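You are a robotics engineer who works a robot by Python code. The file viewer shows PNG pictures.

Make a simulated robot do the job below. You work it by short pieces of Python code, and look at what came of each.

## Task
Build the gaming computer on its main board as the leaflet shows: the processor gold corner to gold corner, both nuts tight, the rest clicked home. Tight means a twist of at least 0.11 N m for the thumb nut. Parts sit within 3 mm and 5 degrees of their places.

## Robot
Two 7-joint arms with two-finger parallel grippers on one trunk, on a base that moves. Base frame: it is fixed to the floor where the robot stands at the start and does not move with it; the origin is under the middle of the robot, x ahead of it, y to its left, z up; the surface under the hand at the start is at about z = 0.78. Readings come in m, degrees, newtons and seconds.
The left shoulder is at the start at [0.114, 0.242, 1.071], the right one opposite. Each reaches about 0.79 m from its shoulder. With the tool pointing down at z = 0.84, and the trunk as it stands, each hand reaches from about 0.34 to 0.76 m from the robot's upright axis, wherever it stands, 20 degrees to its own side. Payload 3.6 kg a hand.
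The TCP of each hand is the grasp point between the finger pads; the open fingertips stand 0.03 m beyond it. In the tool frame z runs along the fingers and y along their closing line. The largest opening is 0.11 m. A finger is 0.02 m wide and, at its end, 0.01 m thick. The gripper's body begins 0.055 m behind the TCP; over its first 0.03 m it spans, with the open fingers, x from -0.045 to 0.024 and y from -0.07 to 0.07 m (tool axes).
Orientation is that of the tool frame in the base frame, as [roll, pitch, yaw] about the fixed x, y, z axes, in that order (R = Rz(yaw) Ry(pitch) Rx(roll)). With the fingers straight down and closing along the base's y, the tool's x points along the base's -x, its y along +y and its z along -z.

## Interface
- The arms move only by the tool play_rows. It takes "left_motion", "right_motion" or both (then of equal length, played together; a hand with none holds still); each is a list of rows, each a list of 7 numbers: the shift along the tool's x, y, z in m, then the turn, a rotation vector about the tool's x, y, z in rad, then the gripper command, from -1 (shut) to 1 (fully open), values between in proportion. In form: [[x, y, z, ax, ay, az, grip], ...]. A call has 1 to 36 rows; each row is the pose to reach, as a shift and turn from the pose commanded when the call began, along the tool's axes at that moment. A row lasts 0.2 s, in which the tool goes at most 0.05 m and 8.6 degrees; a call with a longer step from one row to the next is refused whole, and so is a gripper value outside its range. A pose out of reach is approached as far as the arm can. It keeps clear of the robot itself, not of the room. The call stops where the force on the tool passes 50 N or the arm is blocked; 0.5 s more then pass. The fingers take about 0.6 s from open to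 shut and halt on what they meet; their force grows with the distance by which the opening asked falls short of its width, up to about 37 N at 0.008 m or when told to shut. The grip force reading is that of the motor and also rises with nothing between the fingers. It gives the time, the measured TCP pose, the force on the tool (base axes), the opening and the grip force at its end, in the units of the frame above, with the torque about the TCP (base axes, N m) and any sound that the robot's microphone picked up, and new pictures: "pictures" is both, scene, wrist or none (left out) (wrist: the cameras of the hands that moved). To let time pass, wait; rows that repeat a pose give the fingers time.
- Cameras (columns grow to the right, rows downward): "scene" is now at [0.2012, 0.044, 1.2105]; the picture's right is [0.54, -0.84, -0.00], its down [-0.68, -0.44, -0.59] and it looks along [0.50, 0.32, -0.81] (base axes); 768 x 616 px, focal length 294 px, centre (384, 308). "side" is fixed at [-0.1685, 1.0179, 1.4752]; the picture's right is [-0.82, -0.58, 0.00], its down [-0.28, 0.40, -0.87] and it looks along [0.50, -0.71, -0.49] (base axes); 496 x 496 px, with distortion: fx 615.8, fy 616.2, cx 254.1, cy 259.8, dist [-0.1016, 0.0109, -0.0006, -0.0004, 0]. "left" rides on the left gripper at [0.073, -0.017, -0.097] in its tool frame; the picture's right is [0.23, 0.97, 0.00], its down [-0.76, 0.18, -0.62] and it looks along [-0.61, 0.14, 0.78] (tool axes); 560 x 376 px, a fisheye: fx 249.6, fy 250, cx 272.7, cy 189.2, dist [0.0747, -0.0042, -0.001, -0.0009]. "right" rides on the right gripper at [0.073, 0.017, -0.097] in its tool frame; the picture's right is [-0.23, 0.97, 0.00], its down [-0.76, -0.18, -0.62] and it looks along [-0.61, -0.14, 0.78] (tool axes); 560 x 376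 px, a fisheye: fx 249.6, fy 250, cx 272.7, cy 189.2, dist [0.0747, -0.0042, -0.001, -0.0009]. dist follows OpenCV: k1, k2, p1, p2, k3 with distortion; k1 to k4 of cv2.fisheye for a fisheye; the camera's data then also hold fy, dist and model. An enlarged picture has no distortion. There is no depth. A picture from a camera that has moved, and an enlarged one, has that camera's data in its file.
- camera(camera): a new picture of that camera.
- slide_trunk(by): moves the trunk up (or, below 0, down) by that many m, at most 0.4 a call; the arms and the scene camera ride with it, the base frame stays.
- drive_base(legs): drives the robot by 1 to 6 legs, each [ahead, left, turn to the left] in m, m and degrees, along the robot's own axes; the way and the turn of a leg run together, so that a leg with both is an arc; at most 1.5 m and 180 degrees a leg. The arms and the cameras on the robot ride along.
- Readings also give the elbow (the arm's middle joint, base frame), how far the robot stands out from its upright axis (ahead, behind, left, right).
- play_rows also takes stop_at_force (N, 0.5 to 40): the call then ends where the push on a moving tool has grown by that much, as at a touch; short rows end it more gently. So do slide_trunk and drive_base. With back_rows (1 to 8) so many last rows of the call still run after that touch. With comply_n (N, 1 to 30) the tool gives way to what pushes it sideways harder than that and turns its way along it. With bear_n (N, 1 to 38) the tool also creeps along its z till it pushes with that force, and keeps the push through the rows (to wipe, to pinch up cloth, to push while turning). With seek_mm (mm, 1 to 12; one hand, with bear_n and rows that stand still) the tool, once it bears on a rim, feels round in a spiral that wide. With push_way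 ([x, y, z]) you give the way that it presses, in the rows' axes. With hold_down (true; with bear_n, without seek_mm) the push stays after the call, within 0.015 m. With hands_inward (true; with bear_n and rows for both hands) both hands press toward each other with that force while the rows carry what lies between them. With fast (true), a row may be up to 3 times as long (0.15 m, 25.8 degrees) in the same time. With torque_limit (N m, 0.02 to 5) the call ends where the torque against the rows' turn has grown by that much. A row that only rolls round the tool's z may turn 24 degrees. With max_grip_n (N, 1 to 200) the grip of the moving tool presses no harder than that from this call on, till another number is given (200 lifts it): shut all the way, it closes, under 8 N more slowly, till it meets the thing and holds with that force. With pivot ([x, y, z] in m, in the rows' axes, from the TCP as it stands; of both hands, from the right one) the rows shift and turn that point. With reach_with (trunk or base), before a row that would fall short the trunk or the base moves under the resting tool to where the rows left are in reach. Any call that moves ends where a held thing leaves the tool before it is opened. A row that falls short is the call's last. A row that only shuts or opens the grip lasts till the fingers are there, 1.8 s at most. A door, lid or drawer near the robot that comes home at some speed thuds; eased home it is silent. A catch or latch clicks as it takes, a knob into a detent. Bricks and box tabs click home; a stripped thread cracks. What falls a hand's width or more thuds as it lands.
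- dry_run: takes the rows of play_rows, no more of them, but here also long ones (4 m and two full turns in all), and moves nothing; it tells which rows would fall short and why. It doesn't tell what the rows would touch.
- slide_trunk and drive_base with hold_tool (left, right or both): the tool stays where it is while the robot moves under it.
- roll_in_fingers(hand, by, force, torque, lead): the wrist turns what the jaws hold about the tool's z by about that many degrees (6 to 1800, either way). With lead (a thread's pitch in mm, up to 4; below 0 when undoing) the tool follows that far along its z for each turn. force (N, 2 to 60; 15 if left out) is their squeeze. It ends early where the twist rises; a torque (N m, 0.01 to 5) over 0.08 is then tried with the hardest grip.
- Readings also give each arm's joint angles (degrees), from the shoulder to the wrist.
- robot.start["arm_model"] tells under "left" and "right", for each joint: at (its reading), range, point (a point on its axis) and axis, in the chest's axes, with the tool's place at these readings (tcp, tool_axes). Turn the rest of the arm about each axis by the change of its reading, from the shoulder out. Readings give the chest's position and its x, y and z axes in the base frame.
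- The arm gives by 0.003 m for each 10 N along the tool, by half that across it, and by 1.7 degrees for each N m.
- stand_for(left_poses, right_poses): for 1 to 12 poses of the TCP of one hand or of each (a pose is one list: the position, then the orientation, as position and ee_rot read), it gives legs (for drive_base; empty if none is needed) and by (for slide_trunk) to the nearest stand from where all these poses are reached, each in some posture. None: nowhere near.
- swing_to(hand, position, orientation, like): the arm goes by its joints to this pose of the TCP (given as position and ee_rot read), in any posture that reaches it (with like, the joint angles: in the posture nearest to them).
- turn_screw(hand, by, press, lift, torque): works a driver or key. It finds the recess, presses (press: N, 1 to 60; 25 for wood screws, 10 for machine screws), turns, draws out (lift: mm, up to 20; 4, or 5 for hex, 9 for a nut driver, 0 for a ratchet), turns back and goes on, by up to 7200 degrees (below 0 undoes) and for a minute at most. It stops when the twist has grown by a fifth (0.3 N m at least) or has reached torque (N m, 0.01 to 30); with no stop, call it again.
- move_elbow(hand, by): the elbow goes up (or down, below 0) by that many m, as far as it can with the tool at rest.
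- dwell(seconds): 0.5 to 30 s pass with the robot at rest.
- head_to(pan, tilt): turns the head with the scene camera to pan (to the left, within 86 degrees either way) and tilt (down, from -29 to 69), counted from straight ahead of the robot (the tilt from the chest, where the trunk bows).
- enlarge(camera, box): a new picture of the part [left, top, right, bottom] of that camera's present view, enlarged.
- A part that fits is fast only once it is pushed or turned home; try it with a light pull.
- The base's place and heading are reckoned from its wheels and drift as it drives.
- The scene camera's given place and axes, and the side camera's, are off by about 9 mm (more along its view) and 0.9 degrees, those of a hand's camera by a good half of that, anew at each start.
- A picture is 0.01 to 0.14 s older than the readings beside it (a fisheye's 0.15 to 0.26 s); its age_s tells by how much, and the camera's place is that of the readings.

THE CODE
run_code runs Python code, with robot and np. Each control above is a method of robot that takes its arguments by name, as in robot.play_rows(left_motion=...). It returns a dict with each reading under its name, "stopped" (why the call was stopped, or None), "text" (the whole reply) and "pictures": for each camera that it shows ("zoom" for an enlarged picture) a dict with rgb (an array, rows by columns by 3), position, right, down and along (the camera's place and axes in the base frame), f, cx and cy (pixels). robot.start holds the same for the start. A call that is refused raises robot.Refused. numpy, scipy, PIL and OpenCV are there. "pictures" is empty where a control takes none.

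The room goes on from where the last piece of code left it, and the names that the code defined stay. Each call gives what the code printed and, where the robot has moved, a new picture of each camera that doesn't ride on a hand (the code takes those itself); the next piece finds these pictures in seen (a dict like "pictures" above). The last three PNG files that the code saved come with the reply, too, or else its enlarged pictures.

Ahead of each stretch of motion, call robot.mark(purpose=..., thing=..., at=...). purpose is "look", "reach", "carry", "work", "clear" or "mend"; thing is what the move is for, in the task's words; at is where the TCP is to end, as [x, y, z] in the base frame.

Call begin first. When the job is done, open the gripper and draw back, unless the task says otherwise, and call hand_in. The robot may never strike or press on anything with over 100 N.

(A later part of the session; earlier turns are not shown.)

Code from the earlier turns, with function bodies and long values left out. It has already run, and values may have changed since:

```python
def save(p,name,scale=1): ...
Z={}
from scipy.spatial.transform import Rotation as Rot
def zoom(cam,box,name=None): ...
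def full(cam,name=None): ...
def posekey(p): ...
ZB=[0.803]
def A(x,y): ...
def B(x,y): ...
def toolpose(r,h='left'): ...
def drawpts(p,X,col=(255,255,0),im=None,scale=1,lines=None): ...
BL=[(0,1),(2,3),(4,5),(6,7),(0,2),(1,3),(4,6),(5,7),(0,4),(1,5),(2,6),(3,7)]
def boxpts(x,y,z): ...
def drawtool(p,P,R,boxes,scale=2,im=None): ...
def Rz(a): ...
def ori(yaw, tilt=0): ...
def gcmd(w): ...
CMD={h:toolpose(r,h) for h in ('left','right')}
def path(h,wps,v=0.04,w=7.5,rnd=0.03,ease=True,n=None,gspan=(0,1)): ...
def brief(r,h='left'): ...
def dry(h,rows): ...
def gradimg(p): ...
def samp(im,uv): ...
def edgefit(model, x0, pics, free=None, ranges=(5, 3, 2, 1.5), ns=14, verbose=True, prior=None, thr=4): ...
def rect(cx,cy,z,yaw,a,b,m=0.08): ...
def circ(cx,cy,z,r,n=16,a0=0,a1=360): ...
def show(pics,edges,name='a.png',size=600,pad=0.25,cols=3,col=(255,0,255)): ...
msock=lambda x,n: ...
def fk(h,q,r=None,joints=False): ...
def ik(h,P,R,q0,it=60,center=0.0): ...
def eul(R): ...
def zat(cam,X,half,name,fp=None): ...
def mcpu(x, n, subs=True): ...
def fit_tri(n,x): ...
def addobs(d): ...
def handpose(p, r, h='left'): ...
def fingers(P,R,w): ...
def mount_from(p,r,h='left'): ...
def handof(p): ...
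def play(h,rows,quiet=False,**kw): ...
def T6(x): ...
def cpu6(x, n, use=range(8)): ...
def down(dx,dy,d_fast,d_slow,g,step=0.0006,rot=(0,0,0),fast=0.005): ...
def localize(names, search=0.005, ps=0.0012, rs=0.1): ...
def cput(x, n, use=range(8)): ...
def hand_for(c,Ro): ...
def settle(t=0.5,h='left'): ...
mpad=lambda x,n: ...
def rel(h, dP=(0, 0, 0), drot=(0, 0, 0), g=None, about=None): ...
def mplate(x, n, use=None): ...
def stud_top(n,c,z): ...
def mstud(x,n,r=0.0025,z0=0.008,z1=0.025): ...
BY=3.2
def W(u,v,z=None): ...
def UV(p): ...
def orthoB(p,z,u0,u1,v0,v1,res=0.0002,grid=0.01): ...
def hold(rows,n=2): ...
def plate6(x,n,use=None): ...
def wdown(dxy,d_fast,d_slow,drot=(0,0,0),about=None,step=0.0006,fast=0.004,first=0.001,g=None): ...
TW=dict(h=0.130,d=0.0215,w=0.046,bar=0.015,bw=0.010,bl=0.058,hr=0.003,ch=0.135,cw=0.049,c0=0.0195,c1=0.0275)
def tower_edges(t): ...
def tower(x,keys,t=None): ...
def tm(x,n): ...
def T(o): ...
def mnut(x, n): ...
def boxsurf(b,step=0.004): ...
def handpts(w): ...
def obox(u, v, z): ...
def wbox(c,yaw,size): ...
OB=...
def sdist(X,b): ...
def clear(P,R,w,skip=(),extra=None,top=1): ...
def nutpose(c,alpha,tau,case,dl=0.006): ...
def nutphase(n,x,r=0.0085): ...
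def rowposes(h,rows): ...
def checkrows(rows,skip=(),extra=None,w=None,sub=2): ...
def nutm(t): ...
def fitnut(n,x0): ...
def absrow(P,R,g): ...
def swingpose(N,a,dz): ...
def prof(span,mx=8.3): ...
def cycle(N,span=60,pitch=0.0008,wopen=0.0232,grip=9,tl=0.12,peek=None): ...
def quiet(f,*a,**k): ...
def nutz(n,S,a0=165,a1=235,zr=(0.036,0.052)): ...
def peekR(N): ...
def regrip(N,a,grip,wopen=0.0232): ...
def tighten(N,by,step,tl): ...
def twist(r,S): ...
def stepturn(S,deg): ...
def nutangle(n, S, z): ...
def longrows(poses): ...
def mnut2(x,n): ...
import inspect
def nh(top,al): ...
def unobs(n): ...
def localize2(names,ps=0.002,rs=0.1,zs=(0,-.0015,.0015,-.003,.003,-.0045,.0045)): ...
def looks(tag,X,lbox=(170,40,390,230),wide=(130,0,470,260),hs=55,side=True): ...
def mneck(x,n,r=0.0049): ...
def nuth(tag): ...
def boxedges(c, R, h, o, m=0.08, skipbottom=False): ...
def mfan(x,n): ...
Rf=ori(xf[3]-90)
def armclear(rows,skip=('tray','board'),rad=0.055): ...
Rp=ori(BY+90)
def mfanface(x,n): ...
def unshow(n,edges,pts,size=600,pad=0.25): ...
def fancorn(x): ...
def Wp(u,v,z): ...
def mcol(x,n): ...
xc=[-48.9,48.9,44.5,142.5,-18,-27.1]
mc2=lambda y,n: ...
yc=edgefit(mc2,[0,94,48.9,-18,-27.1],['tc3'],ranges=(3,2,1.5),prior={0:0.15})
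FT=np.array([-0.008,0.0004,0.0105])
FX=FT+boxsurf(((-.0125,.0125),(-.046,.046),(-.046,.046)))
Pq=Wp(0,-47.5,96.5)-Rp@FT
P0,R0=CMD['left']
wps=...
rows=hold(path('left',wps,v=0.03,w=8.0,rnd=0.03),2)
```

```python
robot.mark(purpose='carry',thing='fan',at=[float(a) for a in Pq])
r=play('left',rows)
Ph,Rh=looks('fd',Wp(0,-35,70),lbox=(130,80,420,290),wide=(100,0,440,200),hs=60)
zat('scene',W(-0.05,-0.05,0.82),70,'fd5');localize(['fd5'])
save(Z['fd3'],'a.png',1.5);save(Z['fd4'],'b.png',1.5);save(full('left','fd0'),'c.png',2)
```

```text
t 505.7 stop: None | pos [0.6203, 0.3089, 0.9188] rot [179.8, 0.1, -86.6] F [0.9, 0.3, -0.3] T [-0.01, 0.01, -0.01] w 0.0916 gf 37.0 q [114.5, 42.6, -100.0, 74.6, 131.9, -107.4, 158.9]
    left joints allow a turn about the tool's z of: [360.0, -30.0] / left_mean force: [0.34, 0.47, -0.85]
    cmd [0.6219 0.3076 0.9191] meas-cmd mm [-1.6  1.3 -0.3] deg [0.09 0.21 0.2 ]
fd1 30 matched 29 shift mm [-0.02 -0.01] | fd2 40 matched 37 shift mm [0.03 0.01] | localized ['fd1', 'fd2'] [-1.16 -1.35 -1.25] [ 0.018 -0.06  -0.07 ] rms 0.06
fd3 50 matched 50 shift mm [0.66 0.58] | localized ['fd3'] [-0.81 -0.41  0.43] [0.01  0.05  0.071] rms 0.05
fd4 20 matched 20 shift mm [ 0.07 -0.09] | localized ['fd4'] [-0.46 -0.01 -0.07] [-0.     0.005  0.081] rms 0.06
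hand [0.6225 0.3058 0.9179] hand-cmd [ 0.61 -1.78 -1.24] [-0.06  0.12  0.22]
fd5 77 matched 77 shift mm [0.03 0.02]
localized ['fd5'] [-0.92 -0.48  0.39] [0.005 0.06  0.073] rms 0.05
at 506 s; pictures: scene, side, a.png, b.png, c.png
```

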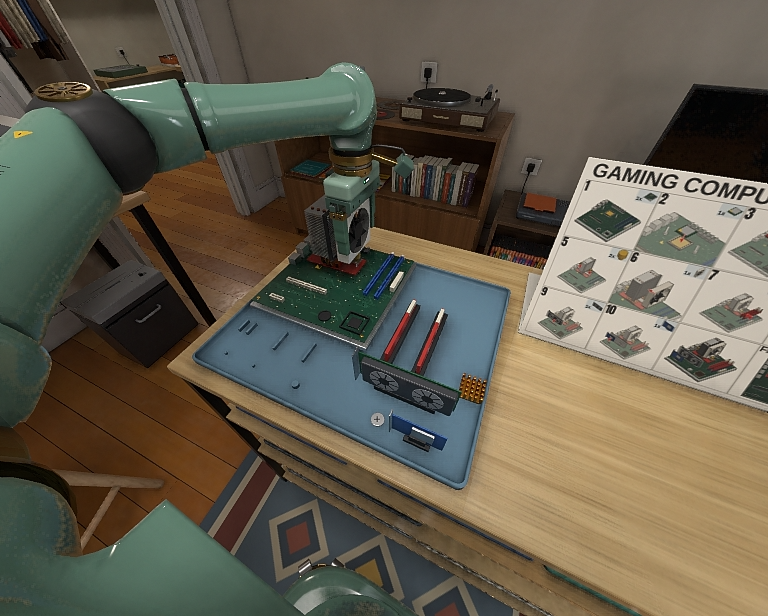

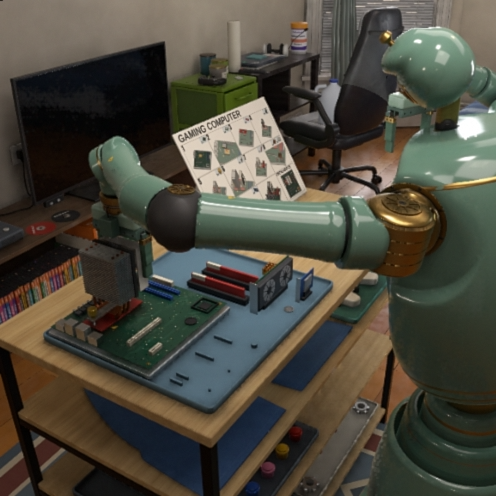

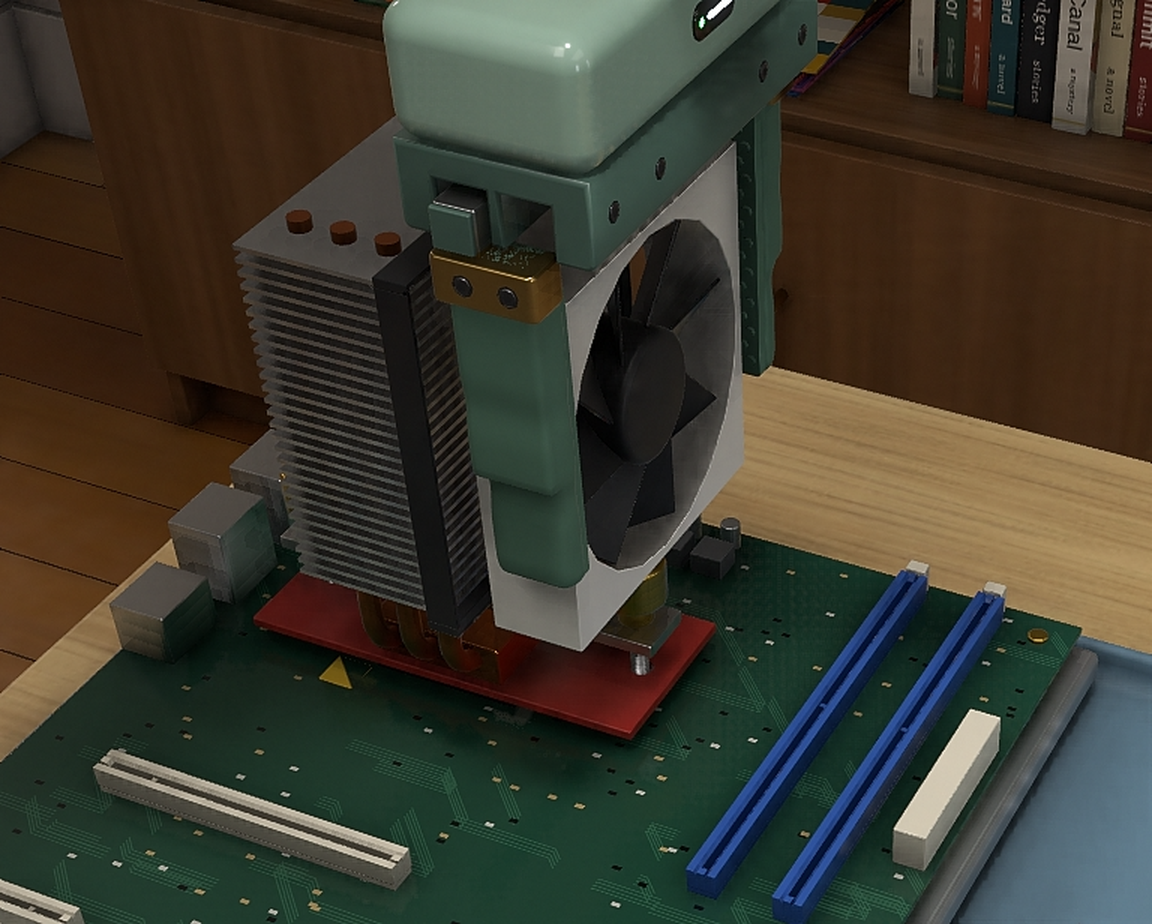

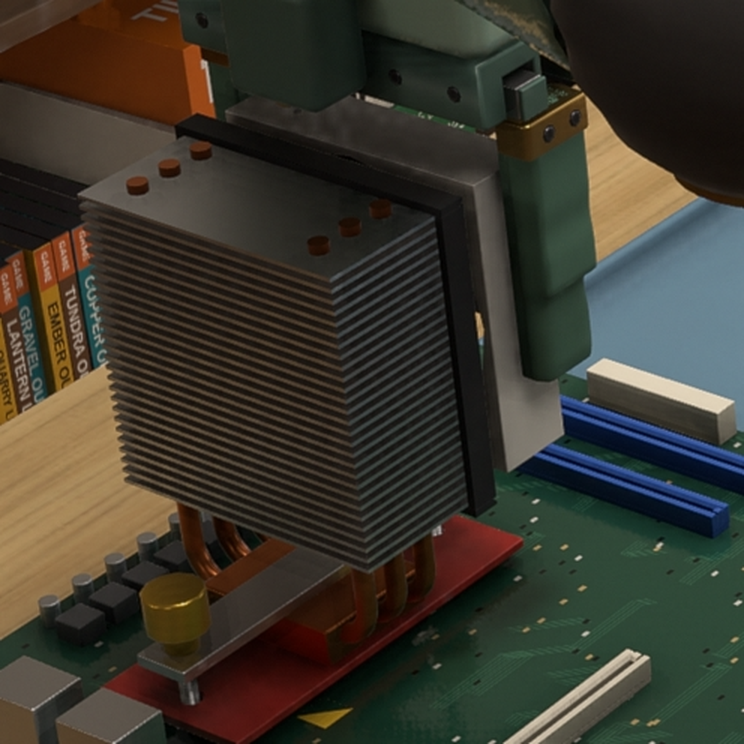

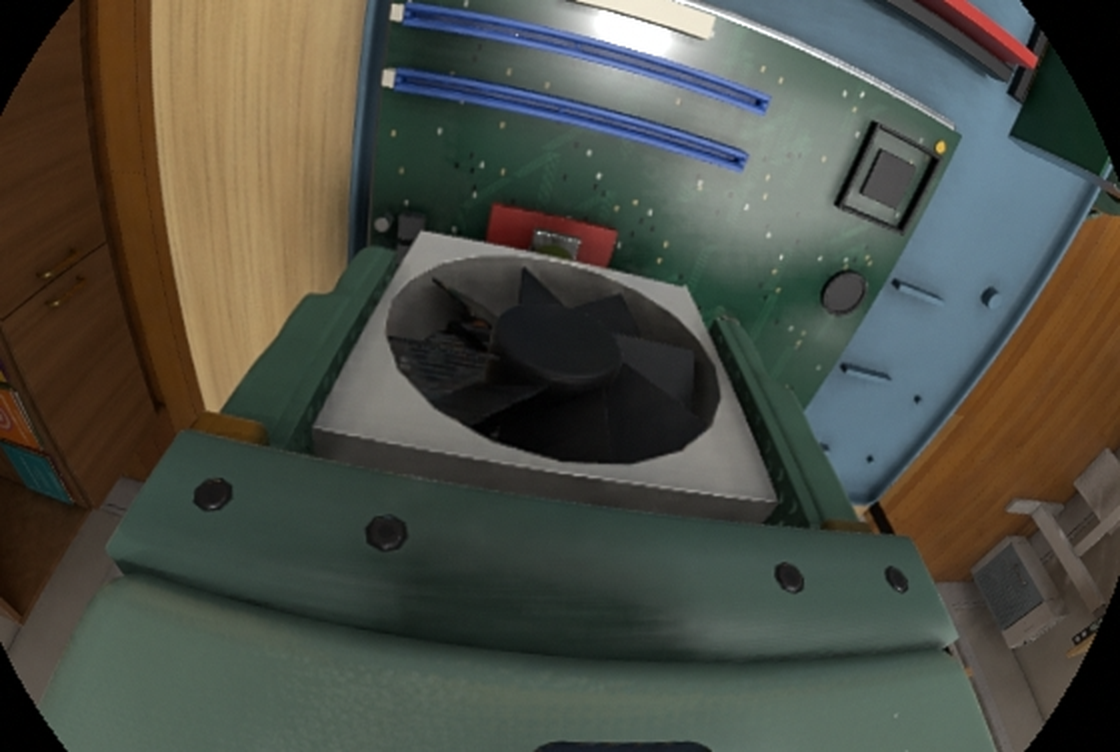

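```python
zoom('left',[185,0,290,70],'fe1');zoom('left',[280,0,395,100],'fe2');zoom('left',[395,45,495,175],'fe3')
def mfan3(x,n):
    c,R=T6(x);h=0.0459;t=0.0124
    P=lambda a,b,d:c+R@np.array([a*h,b*t,d*h])   # board axes: hub face at -y
    if n.endswith('1'): return [(P(-.9,-1,-1),P(.9,-1,-1)),(P(-.9,-1,1),P(.9,-1,1)),(P(1,-1,-.9),P(1,-1,.9)),(P(-1,-1,-.9),P(-1,-1,.9))]
    if n.endswith('3'): return [(P(-.9,-1,-1),P(.9,-1,-1)),(P(-.7,-1,1),P(.8,-1,1)),(P(1,-1,-.9),P(1,-1,.9)),(P(-1,-.8,-1),P(-1,.8,-1)),(P(-1,1,-.9),P(-1,1,-.2)),(P(-1,-1,-.95),P(-1,-1,-.6))]
    return [(P(-1,1,-.9),P(-1,1,.9)),(P(-1,-.8,-1),P(-1,.8,-1)),(P(-.9,1,1),P(.9,1,1)),(P(-1,-1,-.95),P(-1,-1,-.6)),(P(1,.9,1),P(1,0,1))]
x0=list(Ph+Rh@FT)+[0,0,BY]
x=edgefit(mfan3,x0,['fd1','fd3','fd4'],ranges=(5,3,2,1.5))
show(['fd1','fd3','fd4'],lambda n:mfan3(x,n),'a.png',size=650)
c,R=T6(x);print('fan uvz',np.round(np.r_[UV(c),c[2]-ZB[0]]*1000,2),'rot in board',np.round(np.degrees(Rot.from_matrix(Rz(BY).T@R).as_rotvec()),2),'in tool',np.round(Rh.T@(c-Ph)*1000,2))
```

```text
fit [0.6216 0.3148 0.9071 0.0563 0.6313 3.3315] {'fd1': (27, 0.68), 'fd3': (84, 0.27), 'fd4': (68, 0.21)}
fan uvz [  0.52 -48.27  94.96] rot in board [0.06 0.63 0.13] in tool [-9.06  0.33 10.79]
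at 506 s; pictures: a.png
```

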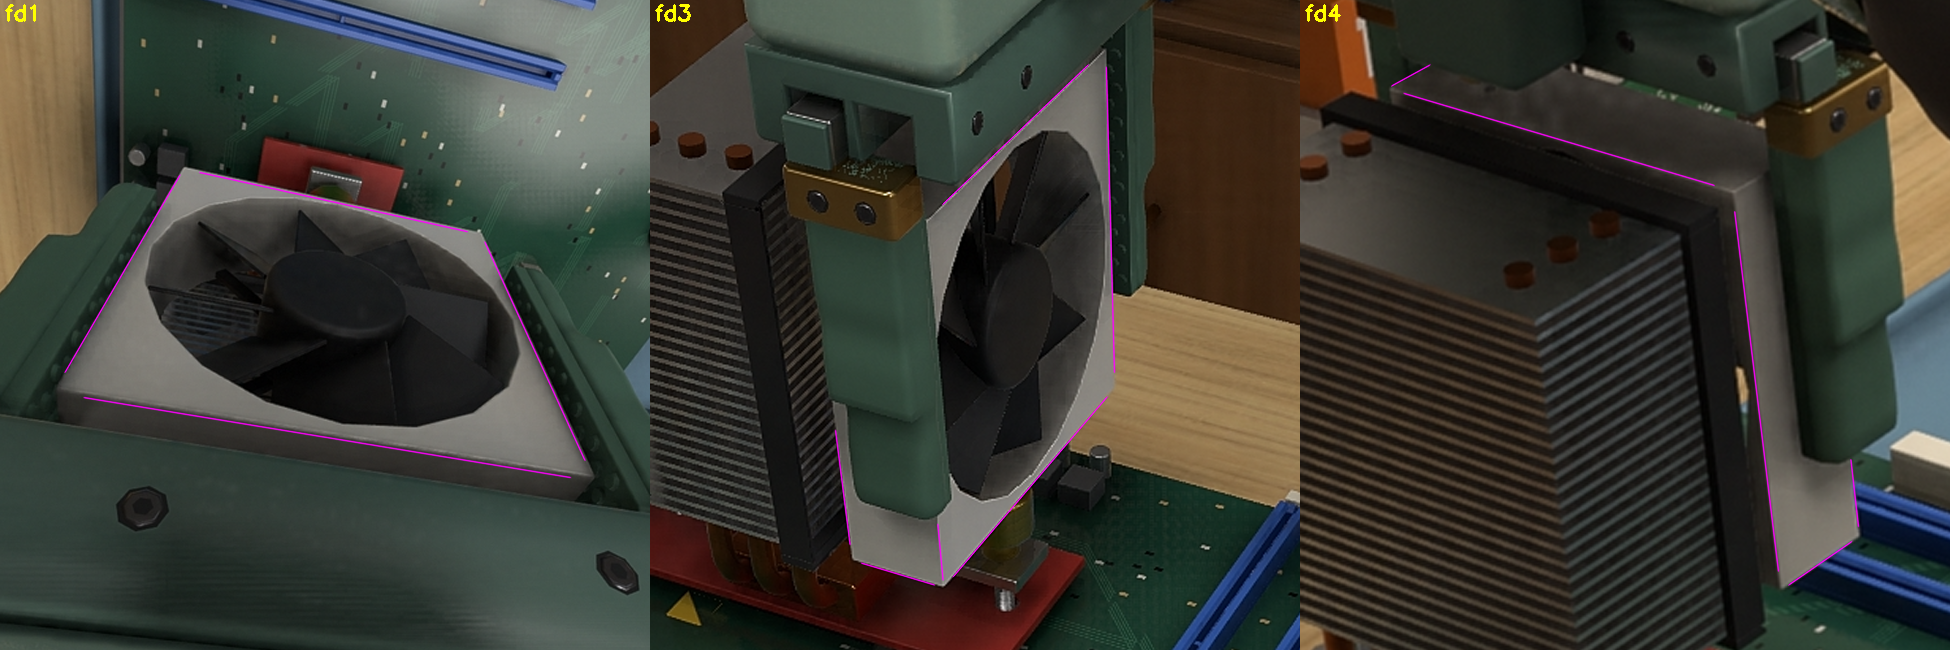

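```python
x2=edgefit(mfan3,x,['fd3','fd4'],ranges=(3,2,1.5))
c,R=T6(x2);e=np.r_[UV(c),c[2]-ZB[0]]*1000;rr=np.degrees(Rot.from_matrix(Rz(BY).T@R).as_rotvec());print(e,rr)
CMD['left']=(Ph,Rh);FTm=Rh.T@(c-Ph);FRm=Rh.T@R
B=Rz(BY);eu,ev=B[:,0],B[:,1]
corr=-e[0]/1000*eu+np.array([0,0,(94.2-e[2])/1000]);drot=B@(-rr*0.8)
vs=[1.5,4.5,7.0]+list(np.arange(8.0,22.1,0.8))
rows=[rel('left',corr+ev*v/1000,drot,about=c) for v in vs]
robot.mark(purpose='work',thing='fan',at=[float(a) for a in Ph+corr+ev*0.0148])
r=play('left',rows,stop_at_force=7)
def fanlook(tag):
    global c,R,x2
    Ph,Rh=looks(tag,Wp(0,-35,70),lbox=(130,80,420,290),wide=(100,0,440,200),hs=60)
    x0=list(Ph+Rh@FTm)+list(Rot.from_matrix(Rh@FRm).as_euler('xyz',degrees=True))
    def m(x,n):
        E=mfan3(x,n)
        return E if n.endswith('1') else (E[:3]+E[5:] if n.endswith('3') else [E[3]])
    x2=edgefit(m,x0,[tag+'1',tag+'3',tag+'4'],ranges=(8,5,3,2),prior={3:0.3,4:0.3,5:0.3})
    show([tag+'1',tag+'3',tag+'4'],lambda n:mfan3(x2,n),'a.png',size=650)
    c,R=T6(x2);print('fan uvz',np.round(np.r_[UV(c),c[2]-ZB[0]]*1000,2),'rot in board',np.round(np.degrees(Rot.from_matrix(Rz(BY).T@R).as_rotvec()),2),'in tool',np.round(Rh.T@(c-Ph)*1000,2));return Ph,Rh
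Ph,Rh=fanlook('ff')
```

```text
fit [0.6217 0.3149 0.907  0.0648 0.8315 3.3911] {'fd3': (84, 0.25), 'fd4': (68, 0.19)}
[  0.6344 -48.1914  94.8792] [0.0634 0.8316 0.1906]
t 510.1 stop: stopped in row 19 (left hand): the force on the tool changed by as much as was asked; the commanded pose now lies on the row's line, as far along as the tool got | pos [0.6203, 0.3221, 0.9176] rot [-179.8, -0.5, -86.5] F [0.3, -4.1, -3.7] T [-0.26, -0.02, 0.02] w 0.0916 gf 37.0 q [114.2, 44.7, -99.5, 74.7, 131.3, -107.0, 157.0]
    left joints allow a turn about the tool's z of: [360.0, -20.0] / heard: snap / stopped in row 19 (left hand): the force on the tool changed by as much as was asked; the commanded pose now lies on the row's line, as far along as the tool got
    cmd [0.6208 0.3221 0.9172] meas-cmd mm [-0.5 -0.   0.4] deg [-0.41  0.32  0.24]
ff1 36 matched 36 shift mm [-0.02 -0.01] | ff2 49 matched 47 shift mm [0.03 0.01] | localized ['ff1', 'ff2'] [-2.    0.12 -0.49] [ 0.023 -0.03   0.237] rms 0.07
ff3 49 matched 49 shift mm [0.69 0.6 ] | localized ['ff3'] [-0.72 -0.43  0.33] [0.01  0.043 0.071] rms 0.05
ff4 20 matched 20 shift mm [-0.   -0.03] | localized ['ff4'] [-0.52  0.01 -0.11] [0.001 0.009 0.084] rms 0.07
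hand [0.6217 0.3214 0.9179] hand-cmd [ 0.86 -0.72  0.7 ] [-0.53  0.3   0.15]
fit [ 0.6207  0.3298  0.9067 -0.5256  0.1665  3.228 ] {'ff1': (56, 0.18), 'ff3': (56, 0.2), 'ff4': (14, 0.28)}
fan uvz [  0.47 -33.24  94.55] rot in board [-0.53  0.17  0.03] in tool [-8.59  0.48 11.16]
at 510 s; pictures: scene, side, a.png
```

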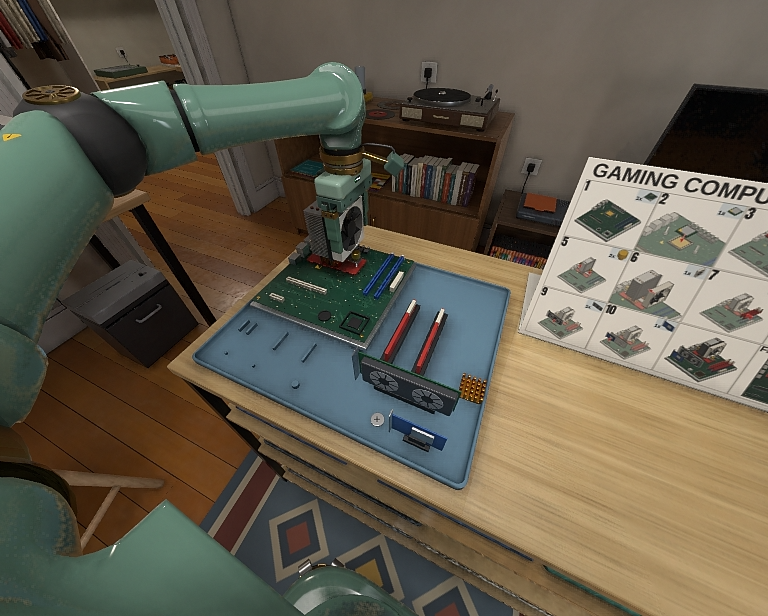

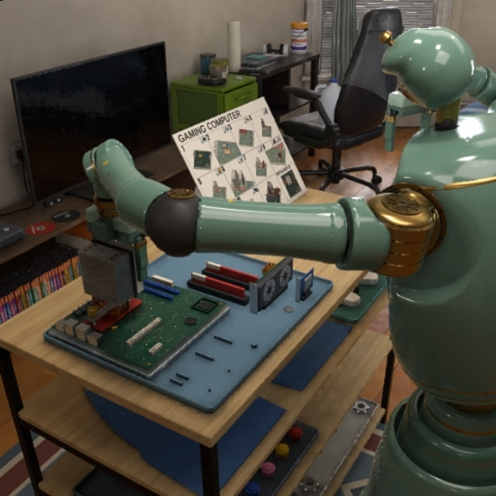

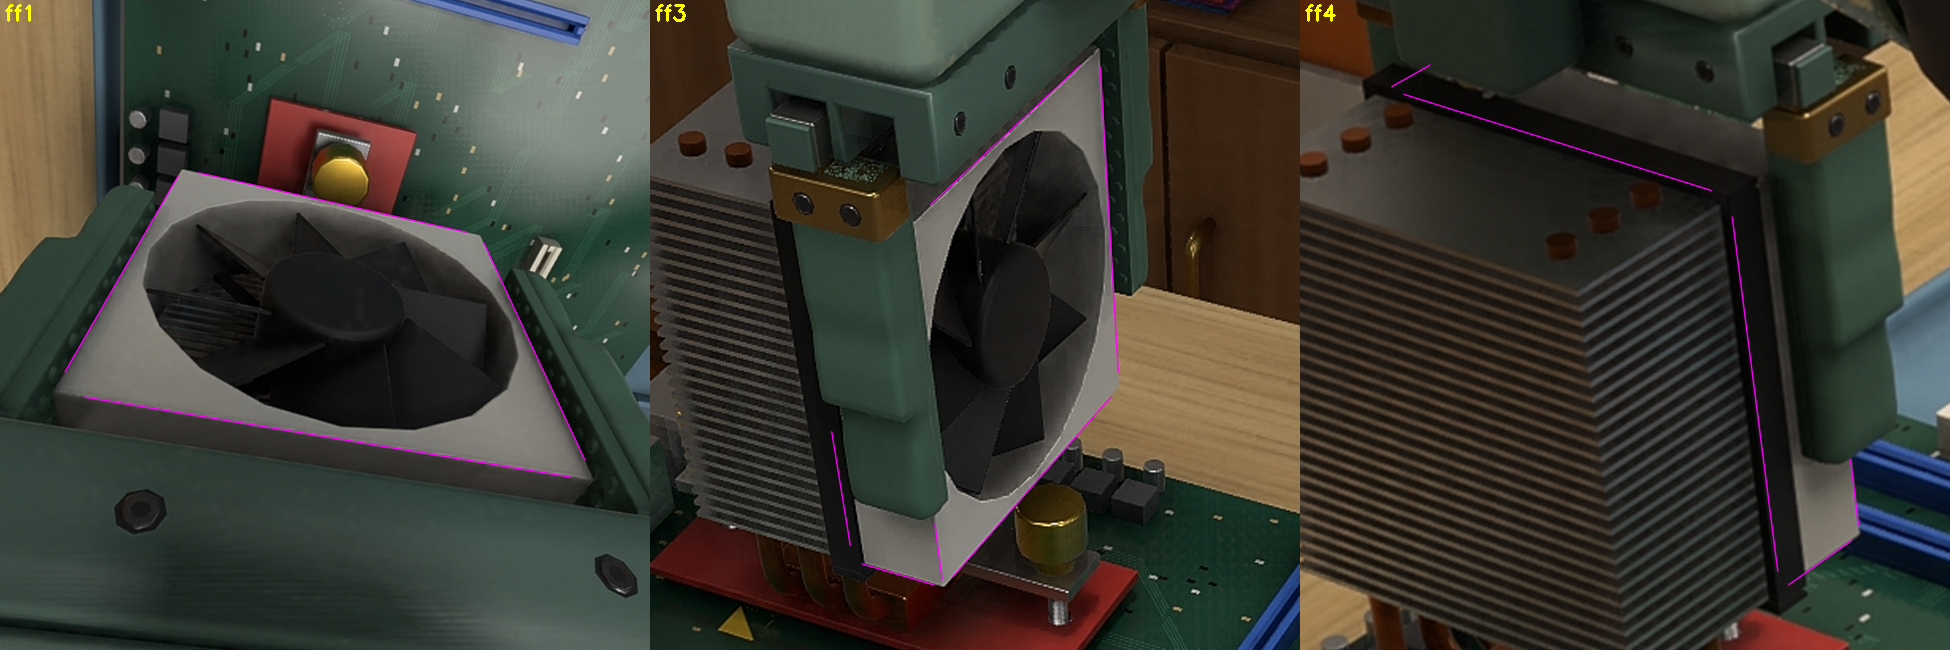

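```python
robot.mark(purpose='work',thing='fan',at=[float(a) for a in CMD['left'][0]-ev*0.002])
r=play('left',hold([rel('left',-ev*d+[0,0,-0.0005]) for d in (0.0008,0.0015,0.002)],2))
Ph,Rh=fanlook('fg')
```

```text
t 511.1 stop: None | pos [0.6193, 0.322, 0.9176] rot [-179.9, 0.1, -86.4] F [-1.5, -0.9, 1.4] T [-0.04, 0.08, 0.04] w 0.0916 gf 37.1 q [114.2, 44.3, -99.7, 74.5, 131.1, -107.2, 157.3]
    left joints allow a turn about the tool's z of: [360.0, -20.0] / left_mean force: [-0.91, -0.96, 0.85]
    cmd [0.6209 0.3201 0.9167] meas-cmd mm [-1.6  1.9  0.9] deg [0.18 0.46 0.34]
fg1 36 matched 36 shift mm [-0.02 -0.01] | fg2 49 matched 47 shift mm [0.03 0.01] | localized ['fg1', 'fg2'] [-1.08 -1.7   0.41] [ 0.009 -0.107  0.054] rms 0.06
fg3 50 matched 50 shift mm [0.58 0.47] | localized ['fg3'] [-0.64 -0.32  0.43] [0.011 0.039 0.068] rms 0.05
fg4 21 matched 21 shift mm [ 0.   -0.01] | localized ['fg4'] [-0.52  0.02 -0.1 ] [0.001 0.01  0.084] rms 0.06
hand [0.6219 0.3206 0.9173] hand-cmd [0.93 0.47 0.59] [0.07 0.28 0.25]
fit [0.6209 0.3291 0.9062 0.0636 0.0924 3.2766] {'fg1': (56, 0.16), 'fg3': (56, 0.2), 'fg4': (14, 0.21)}
fan uvz [  0.61 -33.96  94.09] rot in board [0.06 0.09 0.08] in tool [-8.58  0.48 11.09]
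at 511 s; pictures: scene, side, a.png
```

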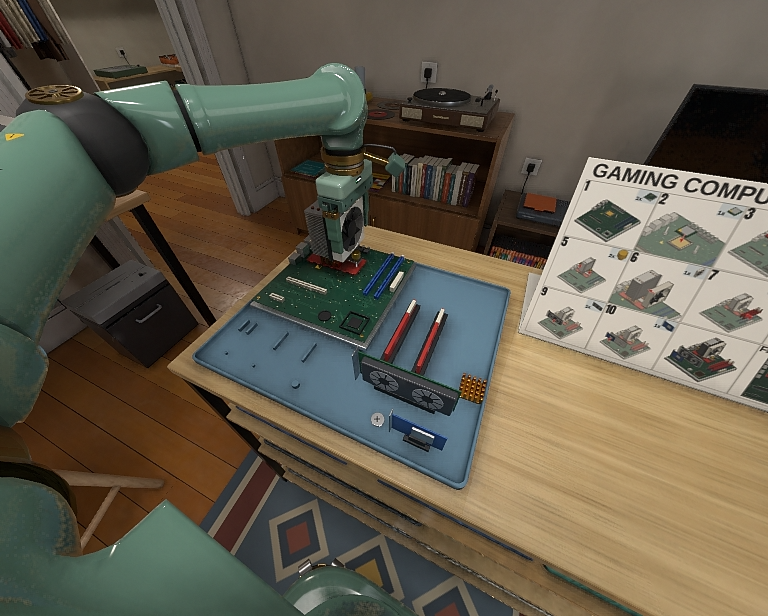

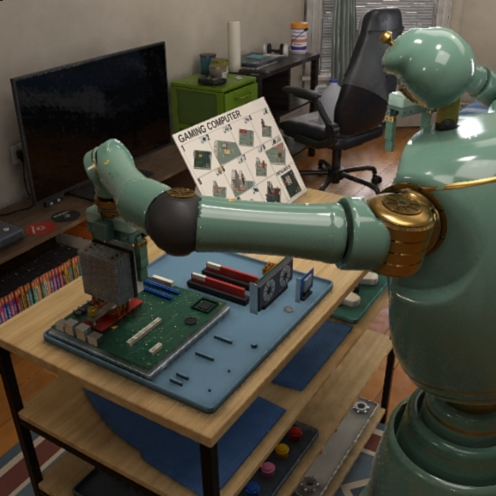

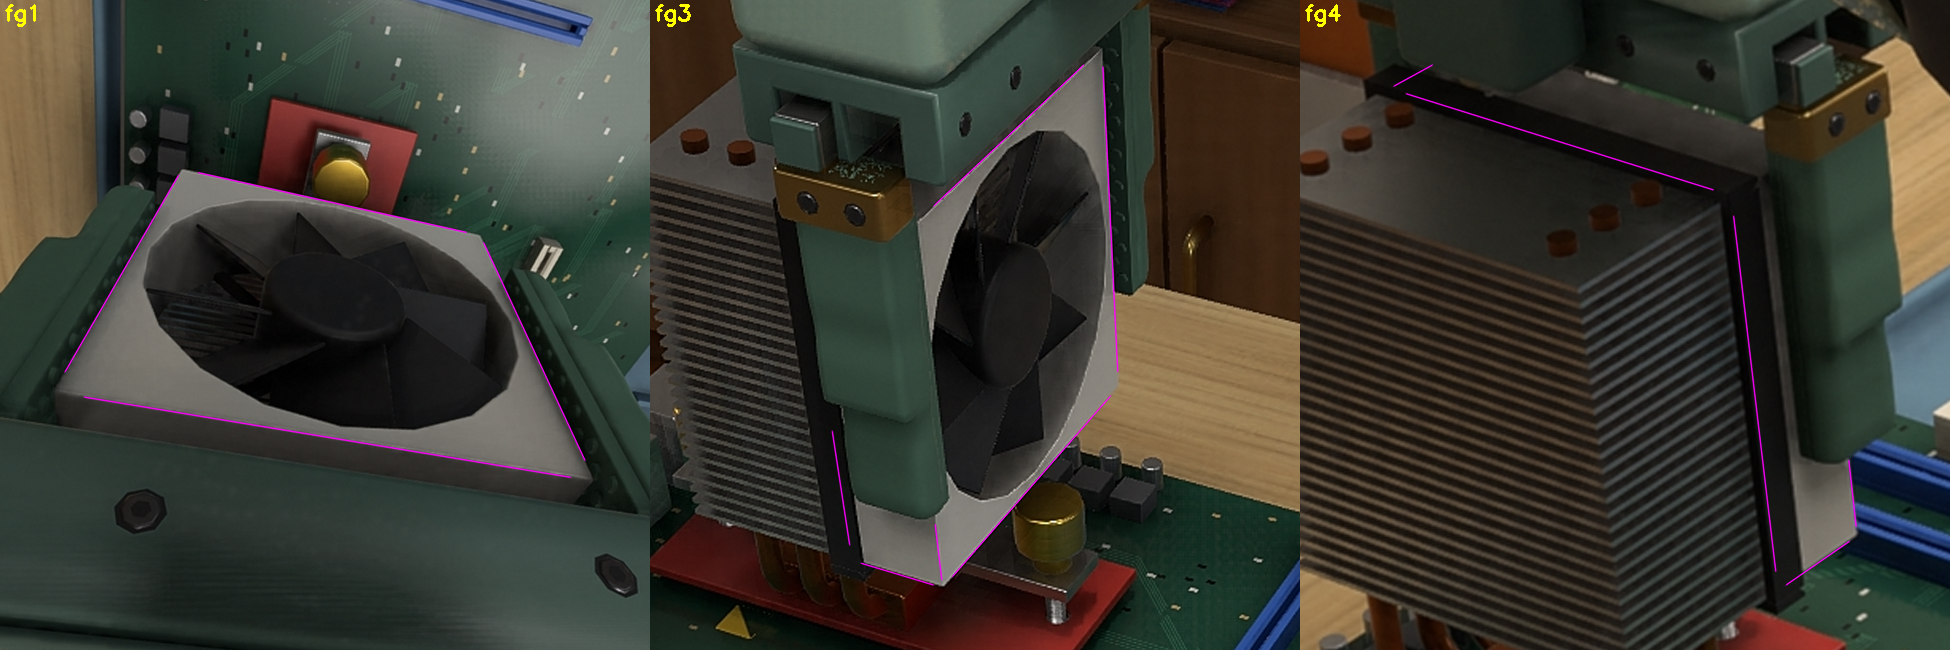

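```python
r=play('left',hold([rel('left',-ev*d) for d in (0.001,0.002)],2))
Ph,Rh=fanlook('fh')
```

```text
t 512.6 stop: None | pos [0.6197, 0.3204, 0.9163] rot [-179.7, 0.3, -86.5] F [0.0, 2.5, -1.3] T [0.12, 0.05, 0.03] w 0.0916 gf 37.0 q [114.3, 44.1, -99.8, 74.8, 131.0, -107.2, 157.7]
    left joints allow a turn about the tool's z of: [360.0, -20.0] / left_mean force: [0.04, 0.97, -0.61]
    cmd [0.621  0.3181 0.9167] meas-cmd mm [-1.3  2.3 -0.4] deg [0.39 0.27 0.24]
fh1 36 matched 36 shift mm [-0.02 -0.01] | fh2 49 matched 47 shift mm [0.03 0.01] | localized ['fh1', 'fh2'] [-0.86  0.05  0.22] [ 0.078 -0.077  0.075] rms 0.08
fh3 51 matched 50 shift mm [0.7  0.52] | localized ['fh3'] [-0.68 -0.4   0.42] [0.011 0.044 0.072] rms 0.05
fh4 19 matched 19 shift mm [-0.01 -0.01] | localized ['fh4'] [-0.44 -0.04 -0.11] [-0.001  0.006  0.082] rms 0.06
hand [0.6218 0.3193 0.9173] hand-cmd [0.72 1.12 0.62] [0.24 0.17 0.17]
fit [0.6209 0.3277 0.9062 0.1632 0.0086 3.2716] {'fh1': (56, 0.47), 'fh3': (56, 0.36), 'fh4': (14, 0.28)}
fan uvz [  0.51 -35.42  94.11] rot in board [0.16 0.01 0.07] in tool [-8.42  0.44 11.12]
at 513 s; pictures: scene, side, a.png
```

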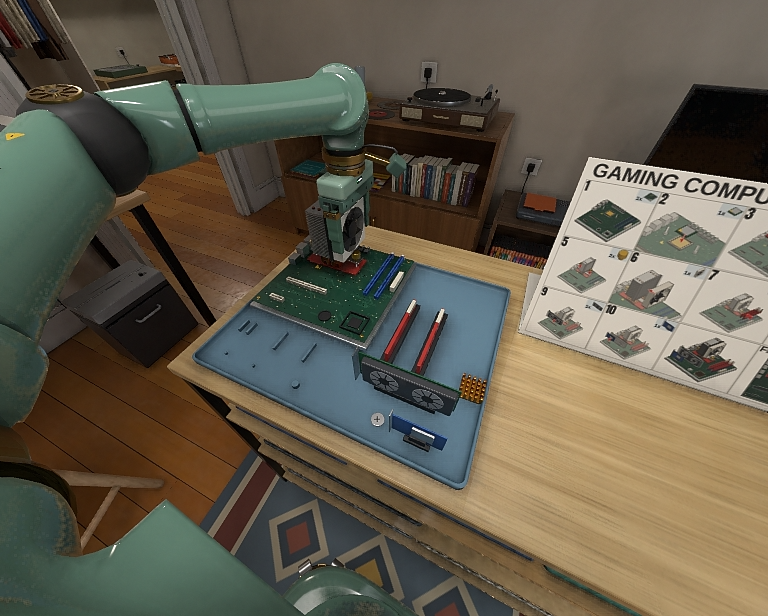

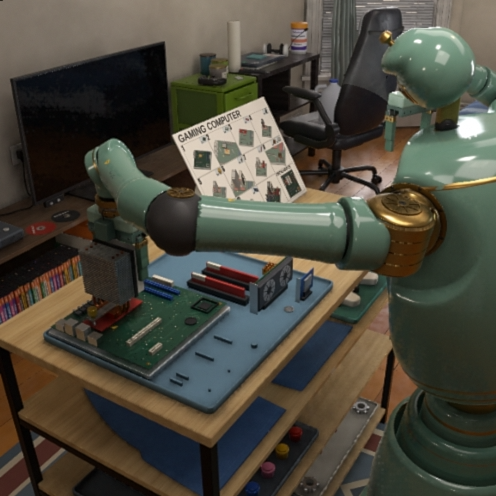

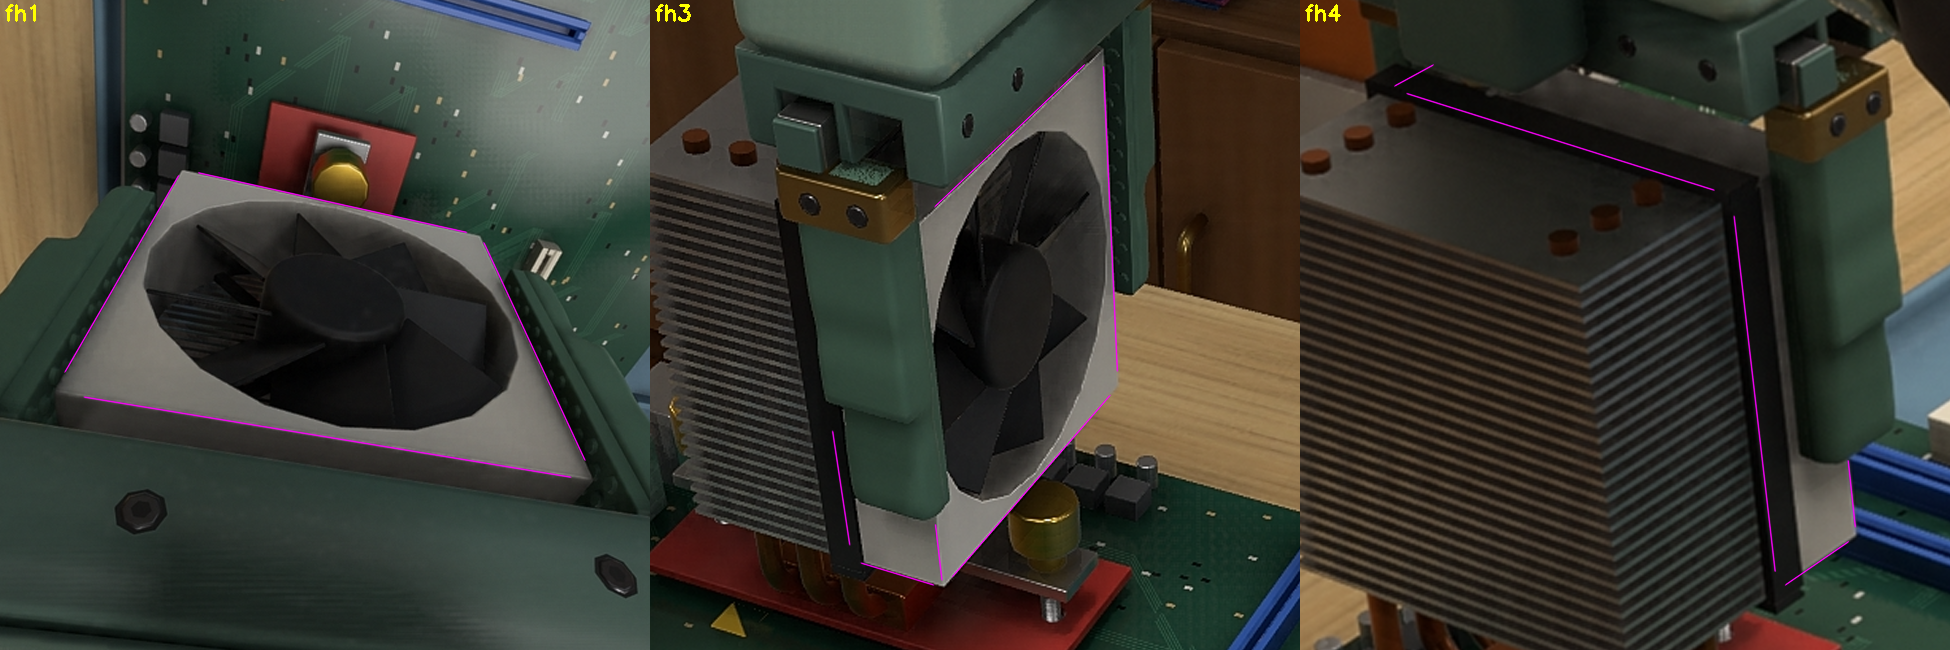

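```python
ref=[(Wp(-50,30,0),Wp(-50,-60,0)),(Wp(-46,21,139.5),Wp(-46,-18,139.5)),(Wp(-46,21,139.5),Wp(-46,21,50)),(Wp(-9,-58.6,24.2),Wp(9,-58.6,24.2))]+mc2(yc,'')[:2]
show(['fd3','ff3','fg3','fh3'],ref,'a.png',size=950,pad=0.05,cols=2)
```

```text
at 513 s; pictures: a.png
```

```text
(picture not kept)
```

```python
zat('scene',CMD['left'][0]+[0,0,0.06],60,'hb3');zat('side',CMD['left'][0]+[0,0,0.06],55,'hb4')
Ph,Rh=handof(Z['fh1'])
def tb(xr,yr,zr):
    b=Ph+boxpts(xr,yr,zr)@Rh.T;return [(b[i],b[j]) for i,j in BL]
E=tb((-.024,.024),(-.06,.06),(-.072,-.055))+tb((-.024,.024),(-.06,.06),(-.097,-.072))+tb((-.045,-.024),(-.02,.02),(-.097,-.055))
show(['hb3','hb4'],E,'a.png',size=950,pad=0.4)
save(Z['hb3'],'b.png',1.6)
```

```text
at 513 s; pictures: a.png, b.png
```

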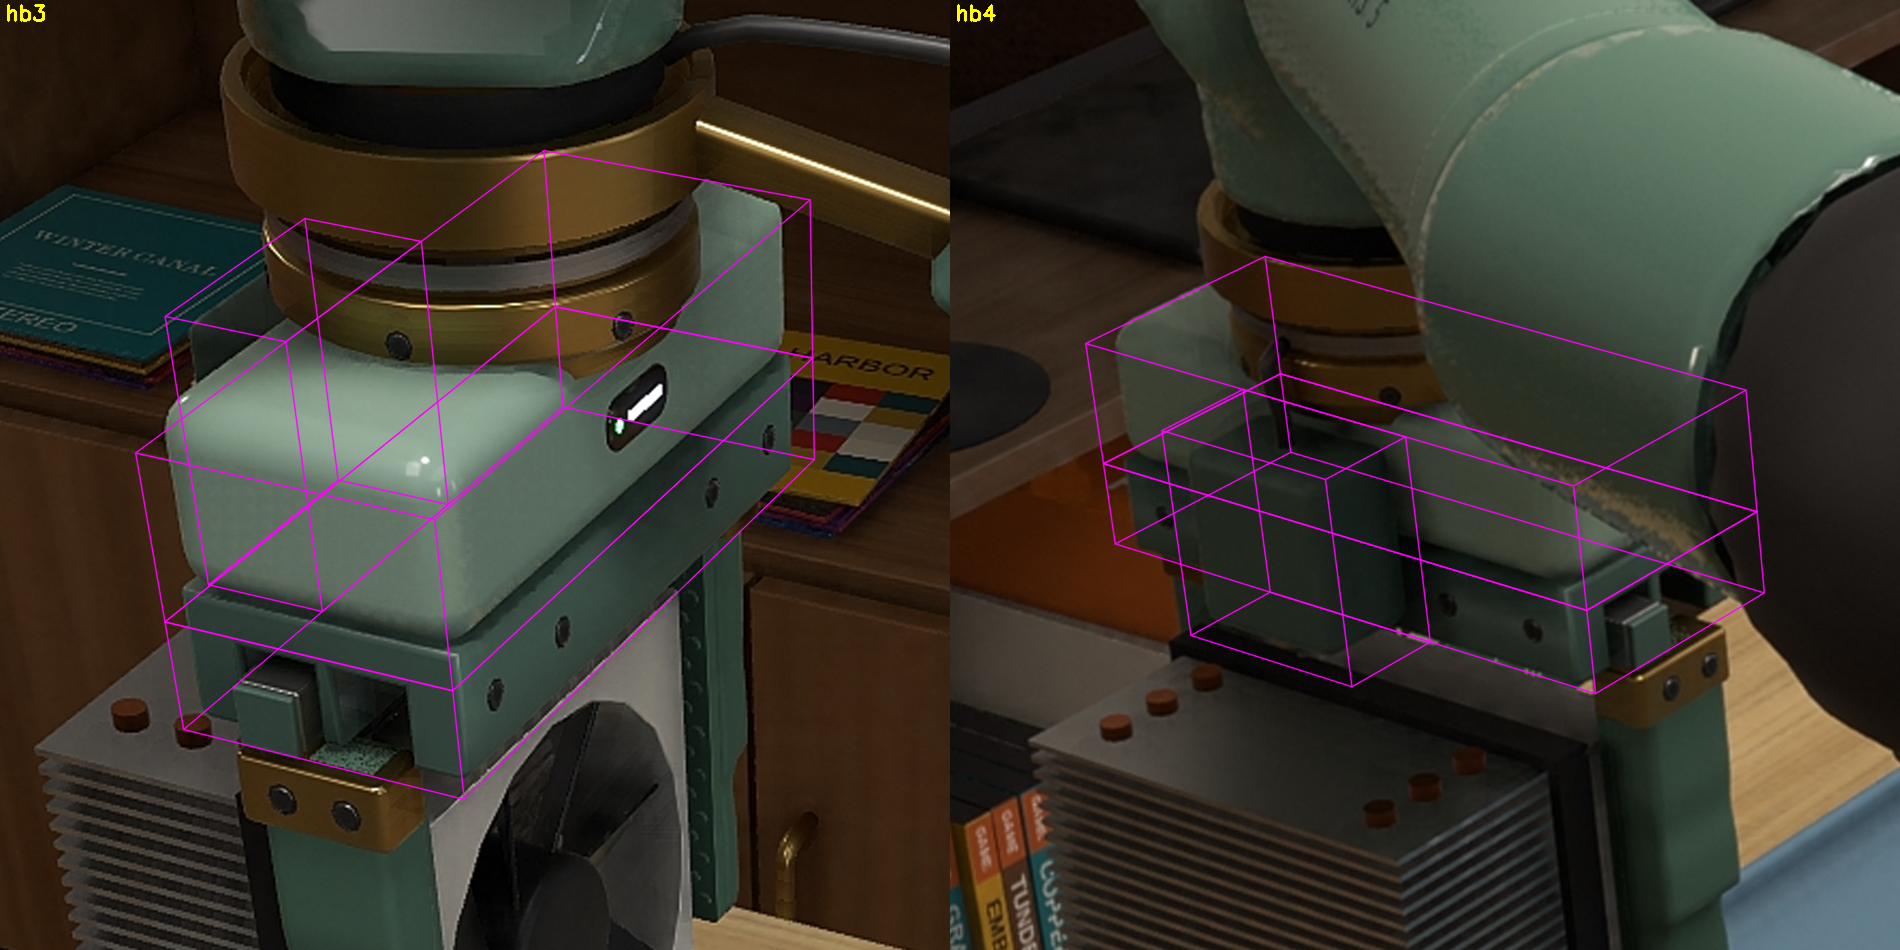

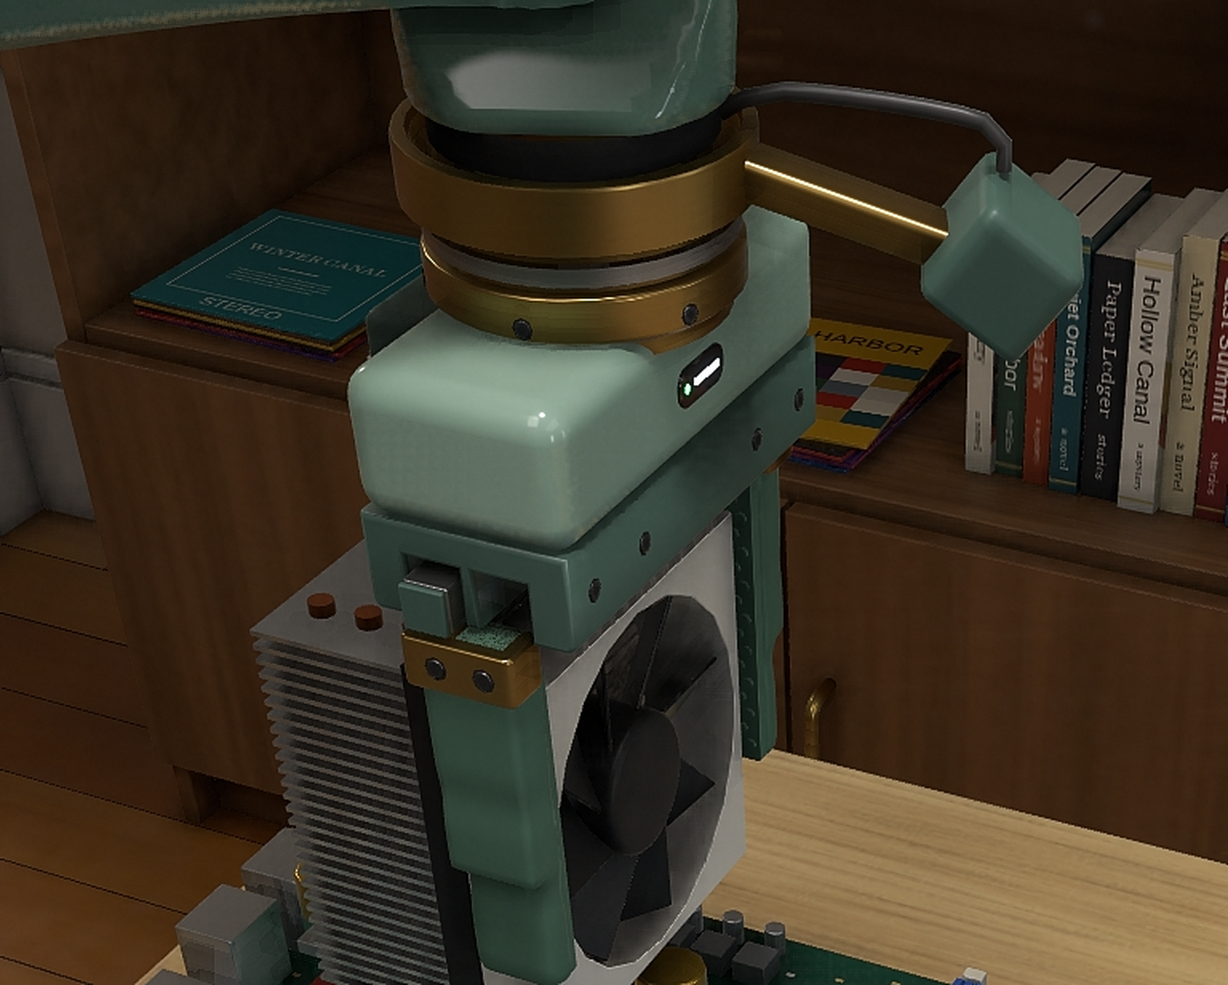

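```python
print(Rh[:,1])
def mbody(x,n):
    ya,yb,x0,x1,z0,z1=np.array(x)/1000;P=lambda a,b,c:Ph+Rh@np.array([a,b,c]);m=0.002
    if n=='hb3': return [(P(x0,ya,z0+m),P(x0,ya,z1-m)),(P(x1,ya,z0+m),P(x1,ya,z1-m)),(P(x0+m,ya,z0),P(x1-m,ya,z0)),(P(x1,yb,z0+m),P(x1,yb,z1-m)),(P(x1,ya-.005,z1),P(x1,yb+.005,z1)),(P(x1-.008,ya,z1),P(x1-.001,ya,z1))]
    return [(P(x0,yb,z0+m),P(x0,yb,z1-m)),(P(x0,ya,z0+m),P(x0,ya,z1-m)),(P(x0,ya-.004,z1),P(x0,ya-.03,z1)),(P(x0+m,ya,z0),P(x0+.02,ya,z0))]
xb=edgefit(mbody,[55,-55,-23,23,-72,-55],['hb3','hb4'],ranges=(12,8,5,3,2))
show(['hb3','hb4'],lambda n:mbody(xb,n),'a.png',size=900,pad=0.3)
save(np.hstack([orthoB(Z['fe1'],ZB[0]+0.0076,0.01,0.09,-0.135,-0.09,res=0.0001,grid=0.005),orthoB(Z['fe2'],ZB[0]+0.0076,-0.07,0.01,-0.135,-0.09,res=0.0001,grid=0.005),orthoB(Z['fd5'],ZB[0]+0.0076,0.01,0.09,-0.135,-0.09,res=0.0001,grid=0.005),orthoB(Z['fd5'],ZB[0]+0.0076,-0.07,0.01,-0.135,-0.09,res=0.0001,grid=0.005)]),'b.png')
```

```text
[-0.9982 -0.0598 -0.0067]
fit [ 55.0688 -54.7621 -23.6681  22.2039 -74.6911 -55.4451] {'hb3': (76, 0.21), 'hb4': (56, 0.29)}
at 513 s; pictures: a.png, b.png
```

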